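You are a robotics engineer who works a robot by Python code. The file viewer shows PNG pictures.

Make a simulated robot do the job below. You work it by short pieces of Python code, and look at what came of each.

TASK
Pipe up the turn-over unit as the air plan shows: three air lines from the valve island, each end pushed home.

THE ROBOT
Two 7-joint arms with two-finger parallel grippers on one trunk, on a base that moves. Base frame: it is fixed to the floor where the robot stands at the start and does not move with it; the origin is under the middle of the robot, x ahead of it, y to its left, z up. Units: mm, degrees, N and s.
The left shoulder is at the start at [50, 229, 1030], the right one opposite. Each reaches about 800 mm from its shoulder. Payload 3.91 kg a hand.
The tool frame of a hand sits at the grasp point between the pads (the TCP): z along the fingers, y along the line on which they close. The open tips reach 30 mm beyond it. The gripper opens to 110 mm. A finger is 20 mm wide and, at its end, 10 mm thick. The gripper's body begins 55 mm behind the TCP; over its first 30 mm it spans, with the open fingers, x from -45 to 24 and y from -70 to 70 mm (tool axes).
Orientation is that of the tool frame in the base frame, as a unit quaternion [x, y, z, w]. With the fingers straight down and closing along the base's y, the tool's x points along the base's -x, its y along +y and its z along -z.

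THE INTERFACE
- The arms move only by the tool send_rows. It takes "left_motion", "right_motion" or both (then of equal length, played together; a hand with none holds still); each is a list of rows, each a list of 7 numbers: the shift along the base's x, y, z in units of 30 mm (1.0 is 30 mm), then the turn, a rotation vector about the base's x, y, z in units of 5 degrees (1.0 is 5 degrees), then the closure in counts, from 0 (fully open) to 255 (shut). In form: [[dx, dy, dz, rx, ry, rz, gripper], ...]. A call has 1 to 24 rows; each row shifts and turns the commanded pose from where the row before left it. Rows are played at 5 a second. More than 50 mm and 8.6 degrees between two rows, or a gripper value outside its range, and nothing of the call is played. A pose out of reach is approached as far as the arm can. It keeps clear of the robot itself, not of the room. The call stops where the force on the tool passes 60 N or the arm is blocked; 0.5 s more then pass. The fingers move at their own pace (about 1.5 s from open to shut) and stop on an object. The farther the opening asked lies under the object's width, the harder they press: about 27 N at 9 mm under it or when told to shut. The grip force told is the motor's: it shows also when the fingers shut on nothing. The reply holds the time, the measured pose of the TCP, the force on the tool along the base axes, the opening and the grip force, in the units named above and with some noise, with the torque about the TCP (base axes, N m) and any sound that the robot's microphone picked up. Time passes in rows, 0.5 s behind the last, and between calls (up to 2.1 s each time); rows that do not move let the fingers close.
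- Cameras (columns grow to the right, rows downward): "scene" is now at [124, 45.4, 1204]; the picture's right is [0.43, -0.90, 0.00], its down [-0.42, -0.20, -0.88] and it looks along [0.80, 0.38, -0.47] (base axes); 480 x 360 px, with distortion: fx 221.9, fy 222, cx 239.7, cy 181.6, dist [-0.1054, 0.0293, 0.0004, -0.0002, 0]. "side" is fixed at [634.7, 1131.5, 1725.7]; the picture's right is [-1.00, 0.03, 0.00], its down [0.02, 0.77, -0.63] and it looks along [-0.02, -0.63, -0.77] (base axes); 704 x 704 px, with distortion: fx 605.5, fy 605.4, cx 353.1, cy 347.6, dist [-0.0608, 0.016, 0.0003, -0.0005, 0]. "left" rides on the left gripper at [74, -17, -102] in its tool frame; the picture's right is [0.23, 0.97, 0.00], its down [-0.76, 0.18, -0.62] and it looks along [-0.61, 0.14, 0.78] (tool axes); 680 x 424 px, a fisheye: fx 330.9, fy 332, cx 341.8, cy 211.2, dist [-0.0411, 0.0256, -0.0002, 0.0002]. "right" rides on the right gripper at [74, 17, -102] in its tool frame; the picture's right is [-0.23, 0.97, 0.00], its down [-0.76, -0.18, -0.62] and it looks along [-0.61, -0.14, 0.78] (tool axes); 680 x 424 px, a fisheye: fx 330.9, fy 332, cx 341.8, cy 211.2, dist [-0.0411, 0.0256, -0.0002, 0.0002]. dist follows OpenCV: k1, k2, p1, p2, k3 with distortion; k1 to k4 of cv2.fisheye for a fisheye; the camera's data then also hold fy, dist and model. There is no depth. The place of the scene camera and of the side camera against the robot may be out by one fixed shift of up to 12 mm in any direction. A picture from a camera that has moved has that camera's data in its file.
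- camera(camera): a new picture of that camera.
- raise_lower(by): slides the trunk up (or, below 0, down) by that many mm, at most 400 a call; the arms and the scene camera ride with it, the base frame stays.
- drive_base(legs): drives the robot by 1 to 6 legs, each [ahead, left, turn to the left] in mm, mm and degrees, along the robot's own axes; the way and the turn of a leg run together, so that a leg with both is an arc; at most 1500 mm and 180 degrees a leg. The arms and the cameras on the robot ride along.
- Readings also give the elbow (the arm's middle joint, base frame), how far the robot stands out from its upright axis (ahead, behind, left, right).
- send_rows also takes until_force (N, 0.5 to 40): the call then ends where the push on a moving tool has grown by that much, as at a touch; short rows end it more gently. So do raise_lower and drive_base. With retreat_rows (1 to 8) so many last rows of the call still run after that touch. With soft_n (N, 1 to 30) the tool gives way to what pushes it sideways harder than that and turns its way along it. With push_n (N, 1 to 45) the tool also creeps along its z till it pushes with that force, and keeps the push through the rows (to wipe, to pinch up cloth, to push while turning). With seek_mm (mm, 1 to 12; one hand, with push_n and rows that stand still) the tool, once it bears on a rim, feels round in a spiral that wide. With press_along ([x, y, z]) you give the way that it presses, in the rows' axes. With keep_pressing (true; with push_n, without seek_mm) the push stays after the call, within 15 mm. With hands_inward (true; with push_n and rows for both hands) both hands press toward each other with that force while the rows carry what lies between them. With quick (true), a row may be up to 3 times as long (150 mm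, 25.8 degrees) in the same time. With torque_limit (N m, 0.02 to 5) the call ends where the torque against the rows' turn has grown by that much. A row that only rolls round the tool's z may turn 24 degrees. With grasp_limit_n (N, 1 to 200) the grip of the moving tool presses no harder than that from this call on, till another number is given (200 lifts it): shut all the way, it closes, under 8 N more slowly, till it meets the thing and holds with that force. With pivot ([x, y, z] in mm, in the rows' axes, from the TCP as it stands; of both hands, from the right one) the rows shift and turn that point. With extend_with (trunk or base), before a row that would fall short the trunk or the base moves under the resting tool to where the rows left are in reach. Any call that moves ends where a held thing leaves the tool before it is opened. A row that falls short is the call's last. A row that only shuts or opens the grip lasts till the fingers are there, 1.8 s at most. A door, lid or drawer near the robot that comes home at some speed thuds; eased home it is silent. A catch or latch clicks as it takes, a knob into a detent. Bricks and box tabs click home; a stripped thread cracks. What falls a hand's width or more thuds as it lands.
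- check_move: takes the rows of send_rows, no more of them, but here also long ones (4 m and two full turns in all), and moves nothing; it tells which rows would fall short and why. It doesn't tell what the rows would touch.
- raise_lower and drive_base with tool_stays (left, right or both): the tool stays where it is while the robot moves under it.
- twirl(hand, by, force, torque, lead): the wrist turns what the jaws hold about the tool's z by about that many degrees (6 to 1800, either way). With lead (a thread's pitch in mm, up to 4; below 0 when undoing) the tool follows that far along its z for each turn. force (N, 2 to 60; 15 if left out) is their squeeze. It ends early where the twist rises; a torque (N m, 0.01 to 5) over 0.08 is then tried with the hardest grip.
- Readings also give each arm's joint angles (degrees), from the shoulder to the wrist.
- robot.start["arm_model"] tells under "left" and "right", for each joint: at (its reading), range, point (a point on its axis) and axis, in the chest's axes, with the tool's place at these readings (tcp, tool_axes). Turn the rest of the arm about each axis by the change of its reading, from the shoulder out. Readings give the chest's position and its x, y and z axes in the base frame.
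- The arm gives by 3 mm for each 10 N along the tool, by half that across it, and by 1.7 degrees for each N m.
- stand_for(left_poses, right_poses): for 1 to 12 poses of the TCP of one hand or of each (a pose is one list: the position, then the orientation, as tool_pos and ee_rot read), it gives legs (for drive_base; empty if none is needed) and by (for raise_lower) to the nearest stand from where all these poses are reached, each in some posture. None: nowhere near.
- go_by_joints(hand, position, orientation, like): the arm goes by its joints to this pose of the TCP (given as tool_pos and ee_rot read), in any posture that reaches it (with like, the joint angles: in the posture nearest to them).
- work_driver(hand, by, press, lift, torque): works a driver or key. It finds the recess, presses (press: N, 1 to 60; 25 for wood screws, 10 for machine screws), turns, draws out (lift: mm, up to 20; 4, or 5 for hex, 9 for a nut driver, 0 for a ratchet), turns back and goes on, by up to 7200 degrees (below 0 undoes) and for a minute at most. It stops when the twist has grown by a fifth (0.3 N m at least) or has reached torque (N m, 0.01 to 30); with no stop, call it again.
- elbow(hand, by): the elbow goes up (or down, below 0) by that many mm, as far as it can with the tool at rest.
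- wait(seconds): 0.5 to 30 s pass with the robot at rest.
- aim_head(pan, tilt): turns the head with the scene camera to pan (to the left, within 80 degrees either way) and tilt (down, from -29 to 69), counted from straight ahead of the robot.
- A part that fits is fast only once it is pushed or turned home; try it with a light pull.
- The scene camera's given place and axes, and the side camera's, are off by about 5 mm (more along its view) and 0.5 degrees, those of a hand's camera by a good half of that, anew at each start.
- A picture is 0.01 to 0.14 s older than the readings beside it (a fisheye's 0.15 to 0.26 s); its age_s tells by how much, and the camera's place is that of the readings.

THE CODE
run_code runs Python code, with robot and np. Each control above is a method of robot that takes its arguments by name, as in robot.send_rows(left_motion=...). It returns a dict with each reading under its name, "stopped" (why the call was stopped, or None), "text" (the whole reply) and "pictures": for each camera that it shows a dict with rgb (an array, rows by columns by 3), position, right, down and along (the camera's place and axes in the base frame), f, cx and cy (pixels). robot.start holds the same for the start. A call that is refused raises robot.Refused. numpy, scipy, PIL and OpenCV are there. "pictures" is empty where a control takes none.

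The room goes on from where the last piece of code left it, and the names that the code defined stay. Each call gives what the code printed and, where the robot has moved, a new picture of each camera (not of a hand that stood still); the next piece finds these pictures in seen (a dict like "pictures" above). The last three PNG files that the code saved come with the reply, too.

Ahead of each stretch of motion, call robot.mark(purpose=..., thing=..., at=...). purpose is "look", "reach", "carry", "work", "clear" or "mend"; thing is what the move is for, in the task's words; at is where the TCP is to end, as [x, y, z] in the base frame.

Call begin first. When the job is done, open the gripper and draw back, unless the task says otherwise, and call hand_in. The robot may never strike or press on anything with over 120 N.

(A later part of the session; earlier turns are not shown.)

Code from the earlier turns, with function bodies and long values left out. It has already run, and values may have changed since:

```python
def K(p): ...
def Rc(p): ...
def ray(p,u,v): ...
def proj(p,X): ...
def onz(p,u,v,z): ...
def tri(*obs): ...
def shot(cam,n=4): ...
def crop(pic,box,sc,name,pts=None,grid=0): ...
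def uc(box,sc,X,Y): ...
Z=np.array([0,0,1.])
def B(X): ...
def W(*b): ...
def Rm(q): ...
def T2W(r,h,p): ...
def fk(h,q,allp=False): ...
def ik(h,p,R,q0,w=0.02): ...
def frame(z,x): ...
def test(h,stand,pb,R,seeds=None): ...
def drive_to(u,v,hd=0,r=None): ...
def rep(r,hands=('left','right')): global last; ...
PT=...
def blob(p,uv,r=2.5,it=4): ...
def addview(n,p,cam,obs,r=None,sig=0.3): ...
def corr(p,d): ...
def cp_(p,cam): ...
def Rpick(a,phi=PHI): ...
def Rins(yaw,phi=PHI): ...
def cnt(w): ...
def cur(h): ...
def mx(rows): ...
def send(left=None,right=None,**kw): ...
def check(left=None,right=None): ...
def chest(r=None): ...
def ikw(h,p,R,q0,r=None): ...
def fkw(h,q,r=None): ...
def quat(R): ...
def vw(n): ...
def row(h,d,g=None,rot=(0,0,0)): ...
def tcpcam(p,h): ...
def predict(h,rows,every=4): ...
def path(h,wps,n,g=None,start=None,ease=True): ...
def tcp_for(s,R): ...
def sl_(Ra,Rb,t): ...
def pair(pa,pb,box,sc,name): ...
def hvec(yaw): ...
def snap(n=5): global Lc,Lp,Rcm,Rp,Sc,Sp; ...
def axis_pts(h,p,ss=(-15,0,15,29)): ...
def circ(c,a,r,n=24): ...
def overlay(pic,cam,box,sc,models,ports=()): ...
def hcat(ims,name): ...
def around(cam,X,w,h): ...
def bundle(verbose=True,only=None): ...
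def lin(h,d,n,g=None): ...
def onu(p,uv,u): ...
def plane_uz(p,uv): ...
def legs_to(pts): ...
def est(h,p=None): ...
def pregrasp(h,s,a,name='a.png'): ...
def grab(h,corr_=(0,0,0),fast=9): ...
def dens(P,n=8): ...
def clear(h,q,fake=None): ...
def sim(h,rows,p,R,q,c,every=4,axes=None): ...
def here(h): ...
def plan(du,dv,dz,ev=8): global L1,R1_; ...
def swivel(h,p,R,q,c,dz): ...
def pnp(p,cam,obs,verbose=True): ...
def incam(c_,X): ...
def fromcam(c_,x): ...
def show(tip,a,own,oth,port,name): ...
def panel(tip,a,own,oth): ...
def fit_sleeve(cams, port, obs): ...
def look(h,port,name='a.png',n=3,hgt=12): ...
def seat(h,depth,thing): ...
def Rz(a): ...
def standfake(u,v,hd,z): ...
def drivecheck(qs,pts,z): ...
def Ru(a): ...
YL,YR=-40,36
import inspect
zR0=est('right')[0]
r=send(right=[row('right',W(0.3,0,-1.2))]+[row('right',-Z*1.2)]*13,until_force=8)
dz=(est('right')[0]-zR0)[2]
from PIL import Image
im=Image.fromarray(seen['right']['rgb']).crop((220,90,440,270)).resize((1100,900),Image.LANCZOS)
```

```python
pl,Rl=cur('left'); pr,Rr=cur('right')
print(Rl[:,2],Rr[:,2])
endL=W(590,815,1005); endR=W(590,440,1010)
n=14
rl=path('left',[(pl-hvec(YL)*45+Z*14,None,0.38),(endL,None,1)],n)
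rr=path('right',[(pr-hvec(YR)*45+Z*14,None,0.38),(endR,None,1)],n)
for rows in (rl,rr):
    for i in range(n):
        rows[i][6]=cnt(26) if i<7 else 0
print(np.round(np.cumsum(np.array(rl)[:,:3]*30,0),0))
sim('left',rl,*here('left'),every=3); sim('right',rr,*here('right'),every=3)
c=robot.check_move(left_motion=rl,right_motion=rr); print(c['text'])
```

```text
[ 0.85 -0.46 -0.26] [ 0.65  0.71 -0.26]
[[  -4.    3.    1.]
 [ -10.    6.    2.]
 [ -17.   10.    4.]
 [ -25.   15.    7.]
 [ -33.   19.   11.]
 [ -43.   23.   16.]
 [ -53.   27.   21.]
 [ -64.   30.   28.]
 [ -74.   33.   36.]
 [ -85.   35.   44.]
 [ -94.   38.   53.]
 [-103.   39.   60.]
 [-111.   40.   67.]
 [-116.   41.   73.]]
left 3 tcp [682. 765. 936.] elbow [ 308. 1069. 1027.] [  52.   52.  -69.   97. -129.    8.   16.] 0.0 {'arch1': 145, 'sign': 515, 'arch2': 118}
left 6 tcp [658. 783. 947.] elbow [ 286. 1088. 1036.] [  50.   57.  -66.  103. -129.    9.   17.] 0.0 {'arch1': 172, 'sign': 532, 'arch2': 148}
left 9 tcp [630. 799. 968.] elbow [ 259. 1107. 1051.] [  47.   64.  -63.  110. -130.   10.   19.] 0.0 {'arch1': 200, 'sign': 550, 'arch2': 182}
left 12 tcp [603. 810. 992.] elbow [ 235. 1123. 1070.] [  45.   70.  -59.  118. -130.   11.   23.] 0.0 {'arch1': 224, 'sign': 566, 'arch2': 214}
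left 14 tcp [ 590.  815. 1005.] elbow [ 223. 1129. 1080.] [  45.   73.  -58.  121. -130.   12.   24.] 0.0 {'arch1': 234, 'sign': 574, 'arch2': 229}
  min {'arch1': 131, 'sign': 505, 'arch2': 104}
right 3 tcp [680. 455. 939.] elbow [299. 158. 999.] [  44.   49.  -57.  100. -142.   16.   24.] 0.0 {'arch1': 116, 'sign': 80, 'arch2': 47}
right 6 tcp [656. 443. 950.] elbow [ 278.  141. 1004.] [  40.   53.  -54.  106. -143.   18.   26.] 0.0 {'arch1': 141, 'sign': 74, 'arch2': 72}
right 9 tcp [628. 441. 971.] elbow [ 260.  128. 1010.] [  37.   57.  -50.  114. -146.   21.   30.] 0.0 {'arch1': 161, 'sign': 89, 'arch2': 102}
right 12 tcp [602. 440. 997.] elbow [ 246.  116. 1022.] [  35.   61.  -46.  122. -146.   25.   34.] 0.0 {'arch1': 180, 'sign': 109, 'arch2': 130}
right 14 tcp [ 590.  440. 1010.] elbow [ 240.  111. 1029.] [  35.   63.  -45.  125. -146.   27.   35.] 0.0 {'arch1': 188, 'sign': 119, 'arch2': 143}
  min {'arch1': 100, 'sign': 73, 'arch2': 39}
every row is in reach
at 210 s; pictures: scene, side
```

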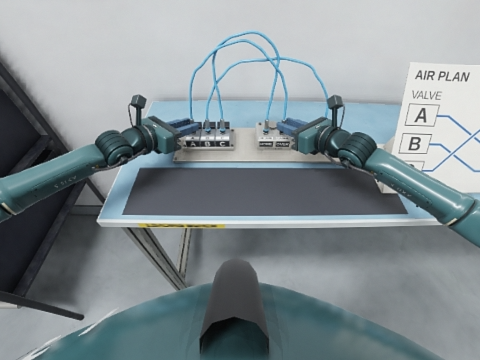

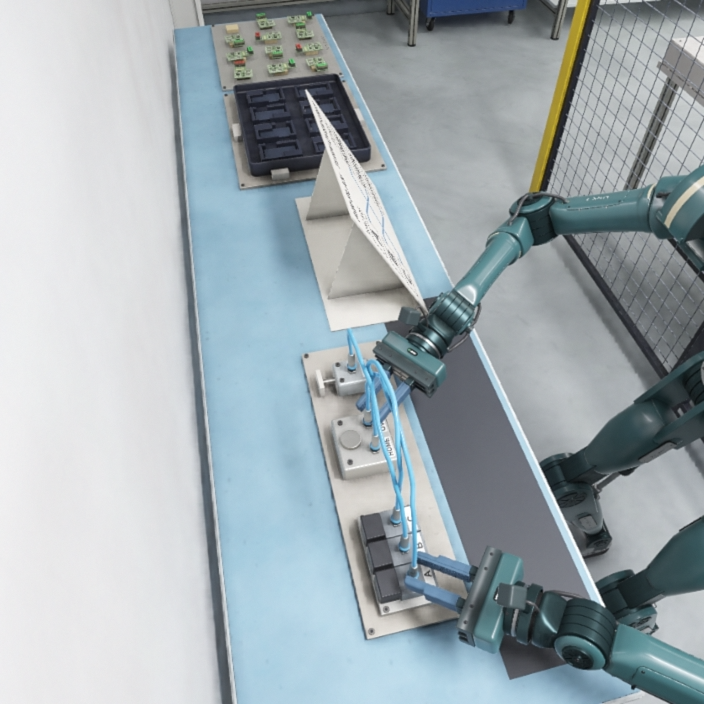

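```python
import cv2
p=seen['scene']
K=np.array([[221.9,0,239.7],[0,222,181.6],[0,0,1]]);D=np.array([-0.1054,0.0293,0.0004,-0.0002,0])
def ray_(px):
    x,y=cv2.undistortPoints(np.array([[px]],float),K,D)[0,0]
    d=np.array(p['right'])*x+np.array(p['down'])*y+np.array(p['along']); return d/np.linalg.norm(d)
o=np.array(p['position']); print(B(o))
for px in [(82,317),(106,202),(3,290)]:
    d=ray_(px); print(px,B(o+d*(-o[2]/d[2])).round())
endL=W(590,780,1005)
rl=path('left',[(pl-hvec(YL)*45+Z*14,None,0.38),(endL,None,1)],n)
for i in range(n): rl[i][6]=cnt(26) if i<7 else 0
sim('left',rl,*here('left'),every=3);
```

```text
[ 207.19  607.36 1285.4 ]
(82, 317) [ 354. 1438.    0.]
(106, 202) [1091. 1580.    0.]
(3, 290) [ 472. 1967.    0.]
left 3 tcp [682. 769. 936.] elbow [ 308. 1071. 1031.] [  53.   52.  -70.   97. -128.    8.   15.] 0.0 {'arch1': 148, 'sign': 518, 'arch2': 121}
left 6 tcp [658. 781. 947.] elbow [ 286. 1087. 1034.] [  49.   57.  -66.  103. -130.    9.   17.] 0.0 {'arch1': 170, 'sign': 530, 'arch2': 146}
left 9 tcp [630. 781. 968.] elbow [ 265. 1098. 1033.] [  43.   60.  -58.  111. -135.   14.   22.] 0.0 {'arch1': 187, 'sign': 532, 'arch2': 170}
left 12 tcp [603. 780. 992.] elbow [ 247. 1109. 1041.] [  40.   64.  -53.  119. -138.   18.   27.] 0.0 {'arch1': 204, 'sign': 536, 'arch2': 195}
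left 14 tcp [ 590.  780. 1005.] elbow [ 240. 1114. 1046.] [  39.   66.  -51.  123. -139.   20.   29.] 0.0 {'arch1': 212, 'sign': 539, 'arch2': 207}
  min {'arch1': 132, 'sign': 506, 'arch2': 104}
at 210 s; pictures: none, as the robot has not moved
```

```python
robot.mark(purpose='clear',thing='third air line, both ends',at=endR.tolist())
r=send(left=rl,right=rr)
```

```text
t 213.3 stopped None base [ 95.25 608.3 ] -0.1 chest [  91.19  606.88 1149.7 ]
  left tcp [ 589.76  777.91 1004.8 ] F [-0.31  0.98  0.  ] M [ 0.01  0.05 -0.03] w 109.8 0.0 elbow [ 240. 1113. 1040.] q [  36.   65.  -48.  122. -138.   20.   27.]
  right tcp [ 589.78  440.49 1010.5 ] F [0.47 0.31 0.6 ] M [-0.01  0.02 -0.01] w 109.8 0.1 elbow [ 246.  109. 1030.] q [  34.   62.  -44.  125. -146.   28.   35.]
  > left joints allow a turn about the tool's z of: [230.0, -210.0]
  > right joints allow a turn about the tool's z of: [200.0, -230.0]
  > stops so far: 2
at 213 s; pictures: scene, right, left, side
```

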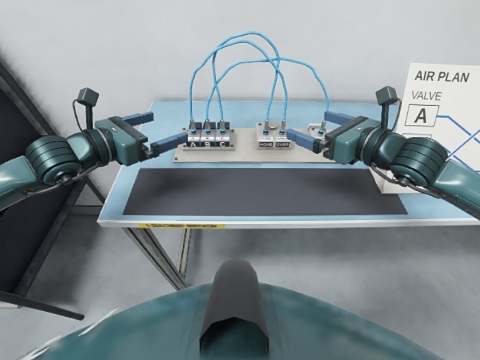

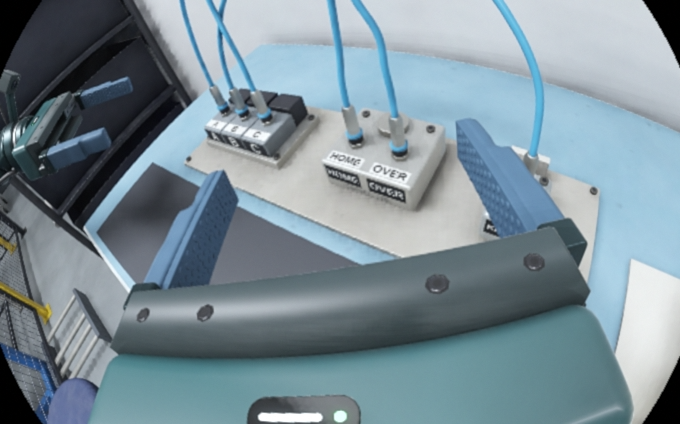

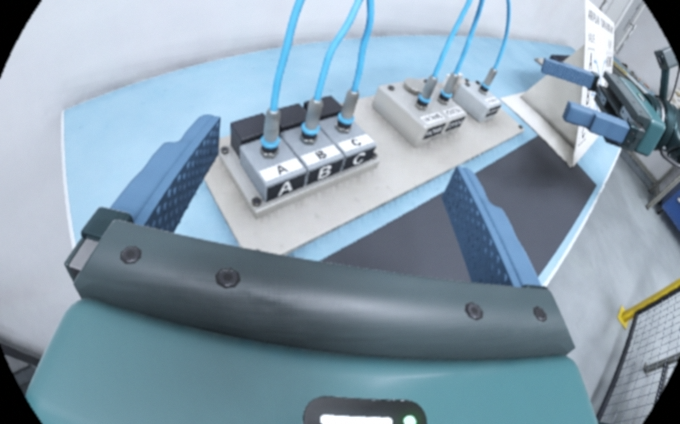

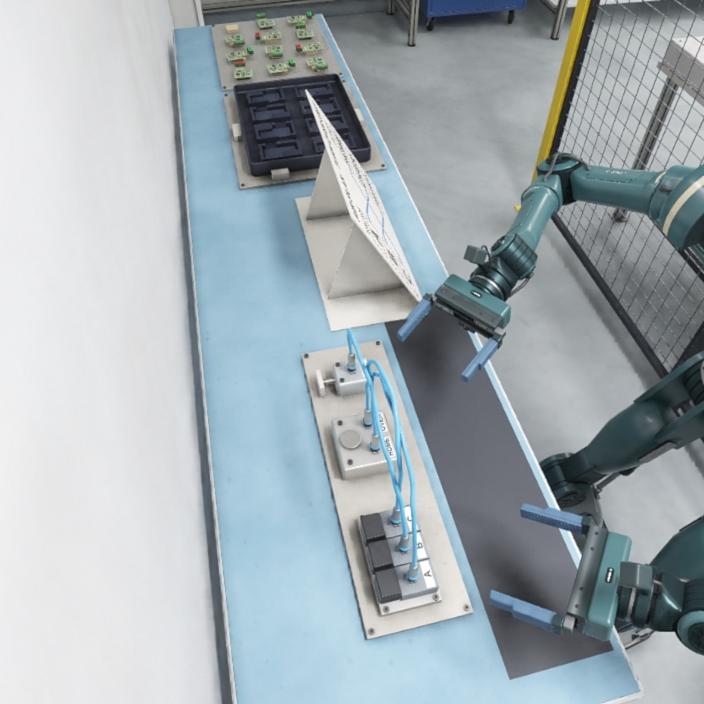

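```python
a=shot('left',6); b=shot('right',6); s=shot('scene',6)
def cz(p,box,sc): 
    im=Image.fromarray(p['rgb']).crop(box); return im.resize((int(im.width*sc),int(im.height*sc)),Image.LANCZOS)
cz(a,(230,50,530,210),5).save('f1.png')
cz(b,(190,60,570,210),4).save('f2.png')
cz(s,(160,20,480,170),5).save('f3.png')
print([k for k in robot.start['pictures']])
```

```text
['scene', 'right', 'left', 'side']
at 213 s; pictures: f1.png, f2.png, f3.png
```

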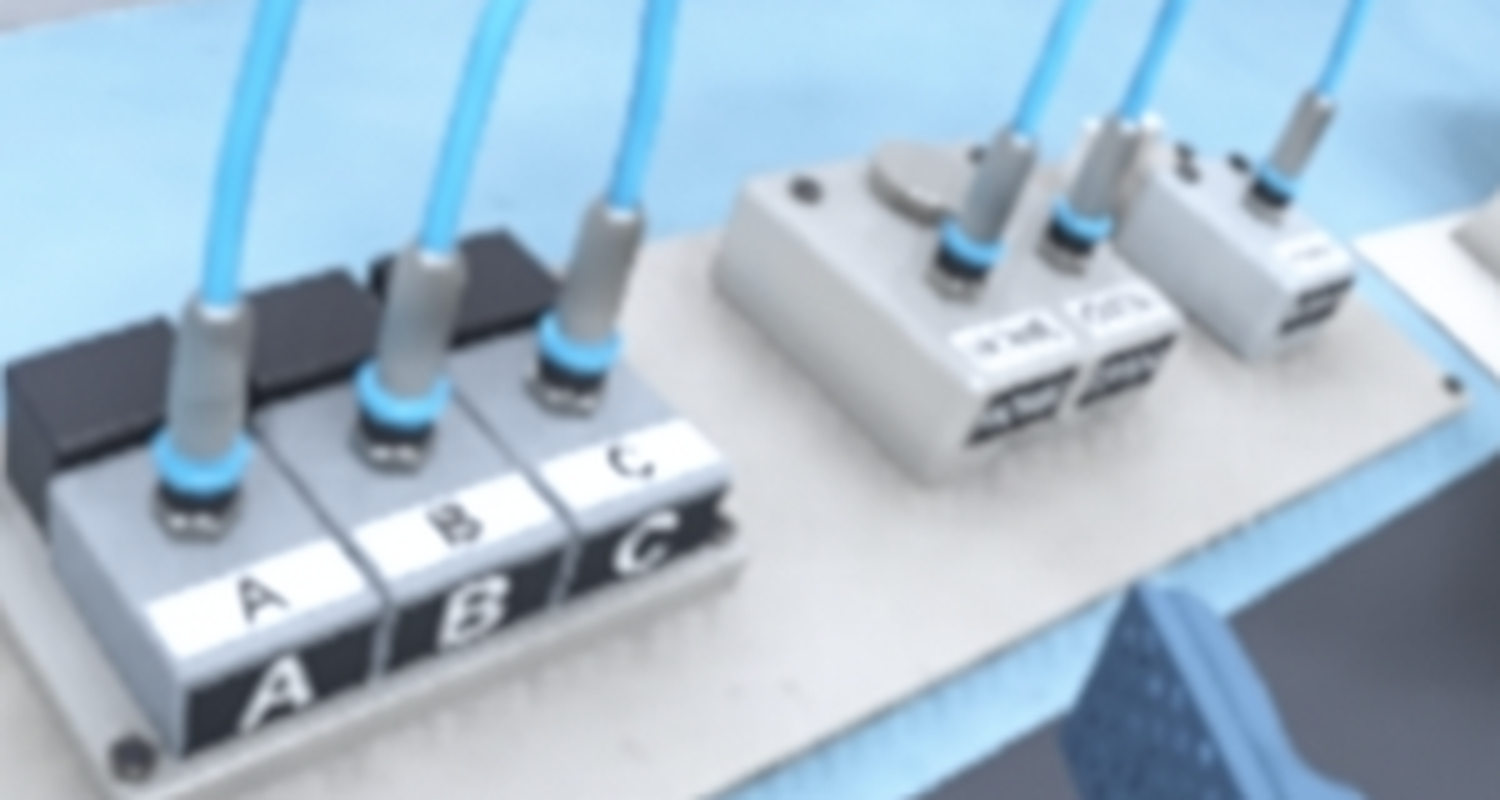

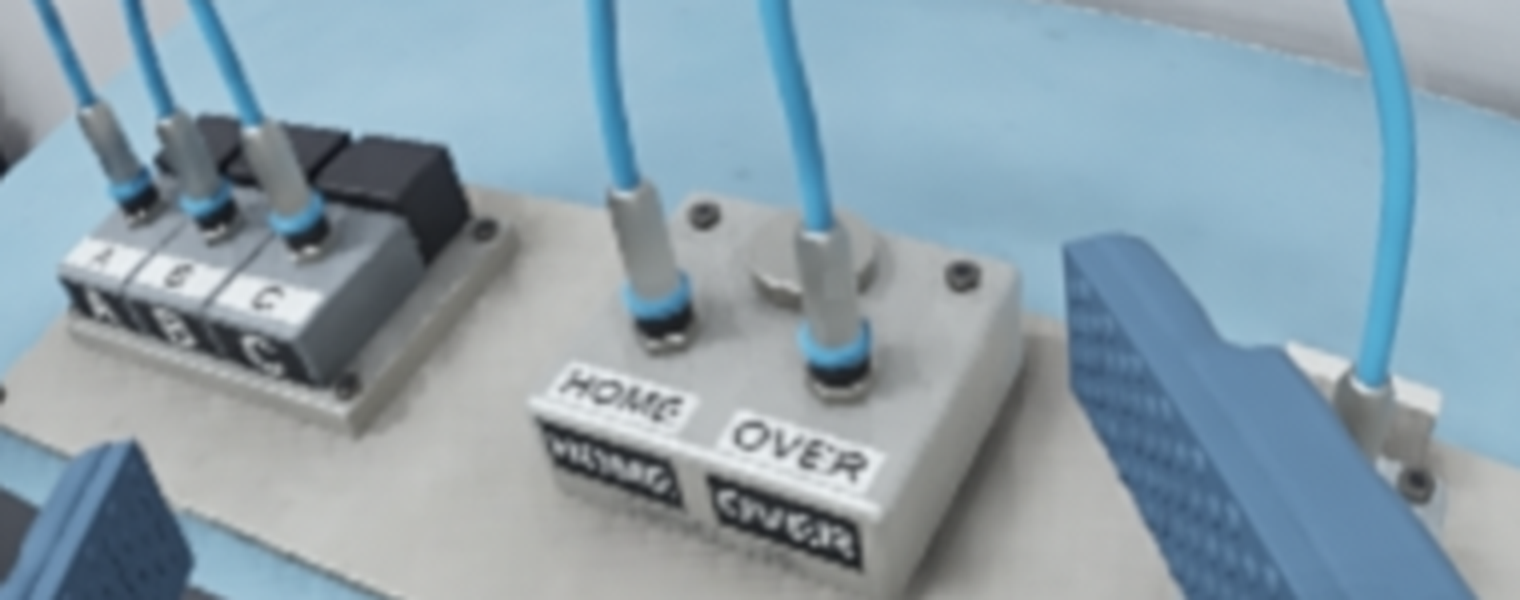

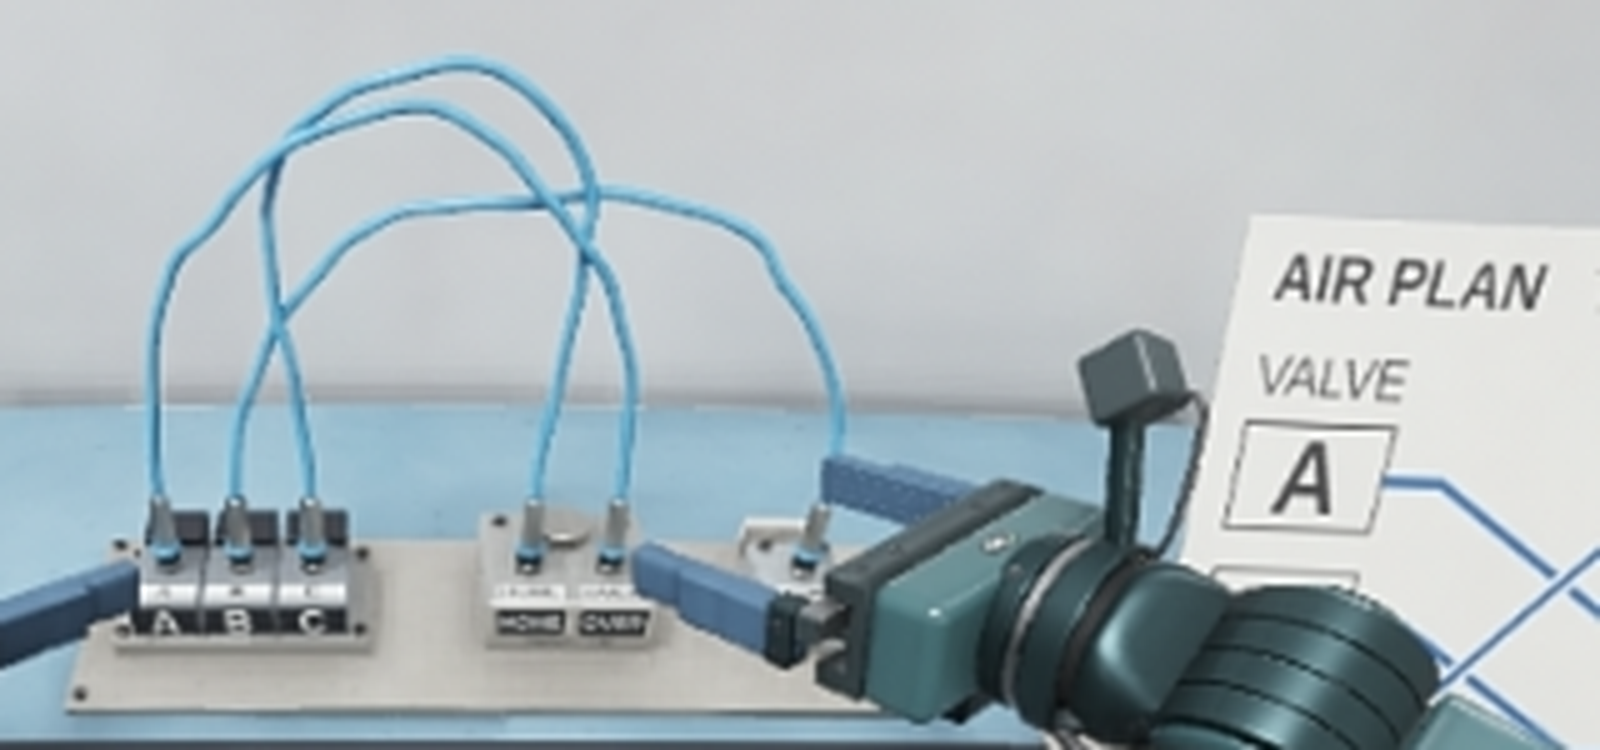

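```python
st=robot.start['pictures']
Image.fromarray(st['scene']['rgb']).resize((1440,1080),Image.LANCZOS).save('g1.png')
sd_=shot('side',3)
Image.fromarray(np.hstack([st['side']['rgb'],sd_['rgb']])).save('g2.png')
```

```text
at 213 s; pictures: g1.png, g2.png
```

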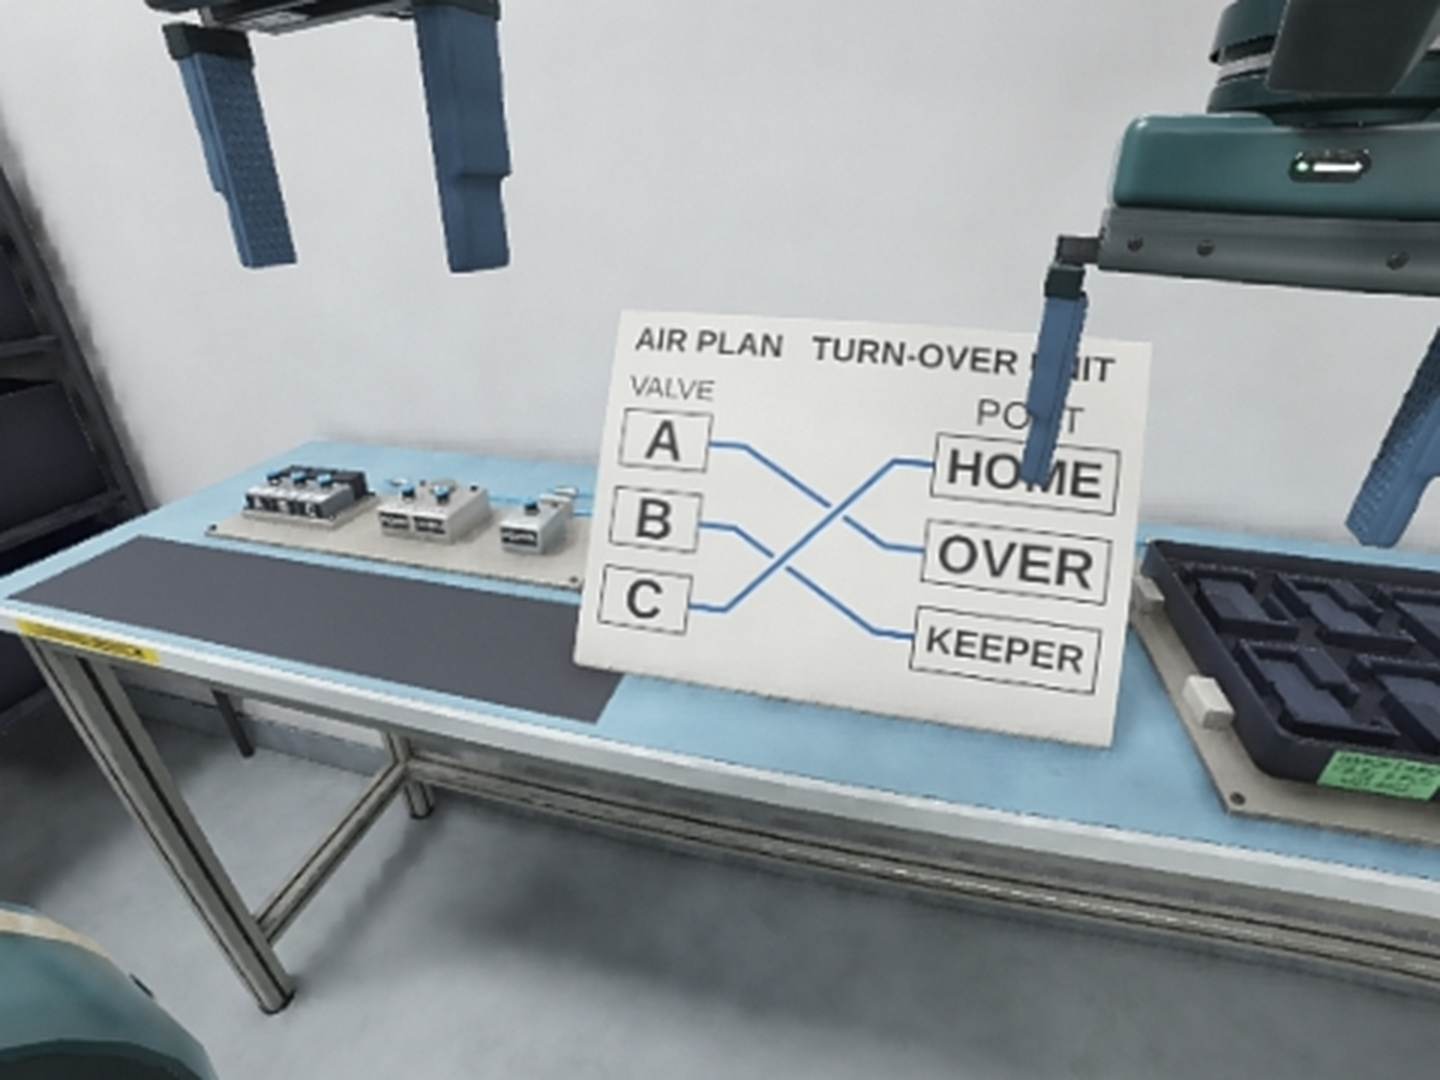

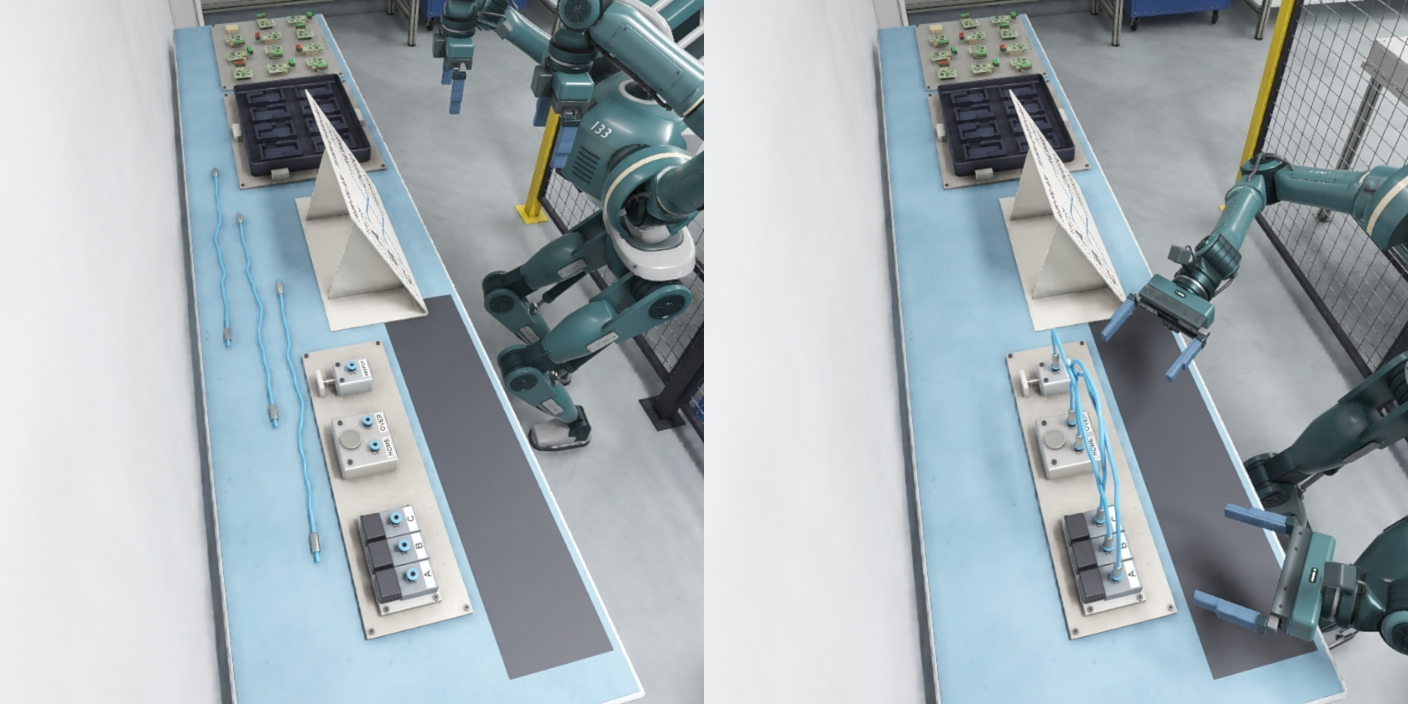

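Request:
hand_in()

```text
Handed in.
```

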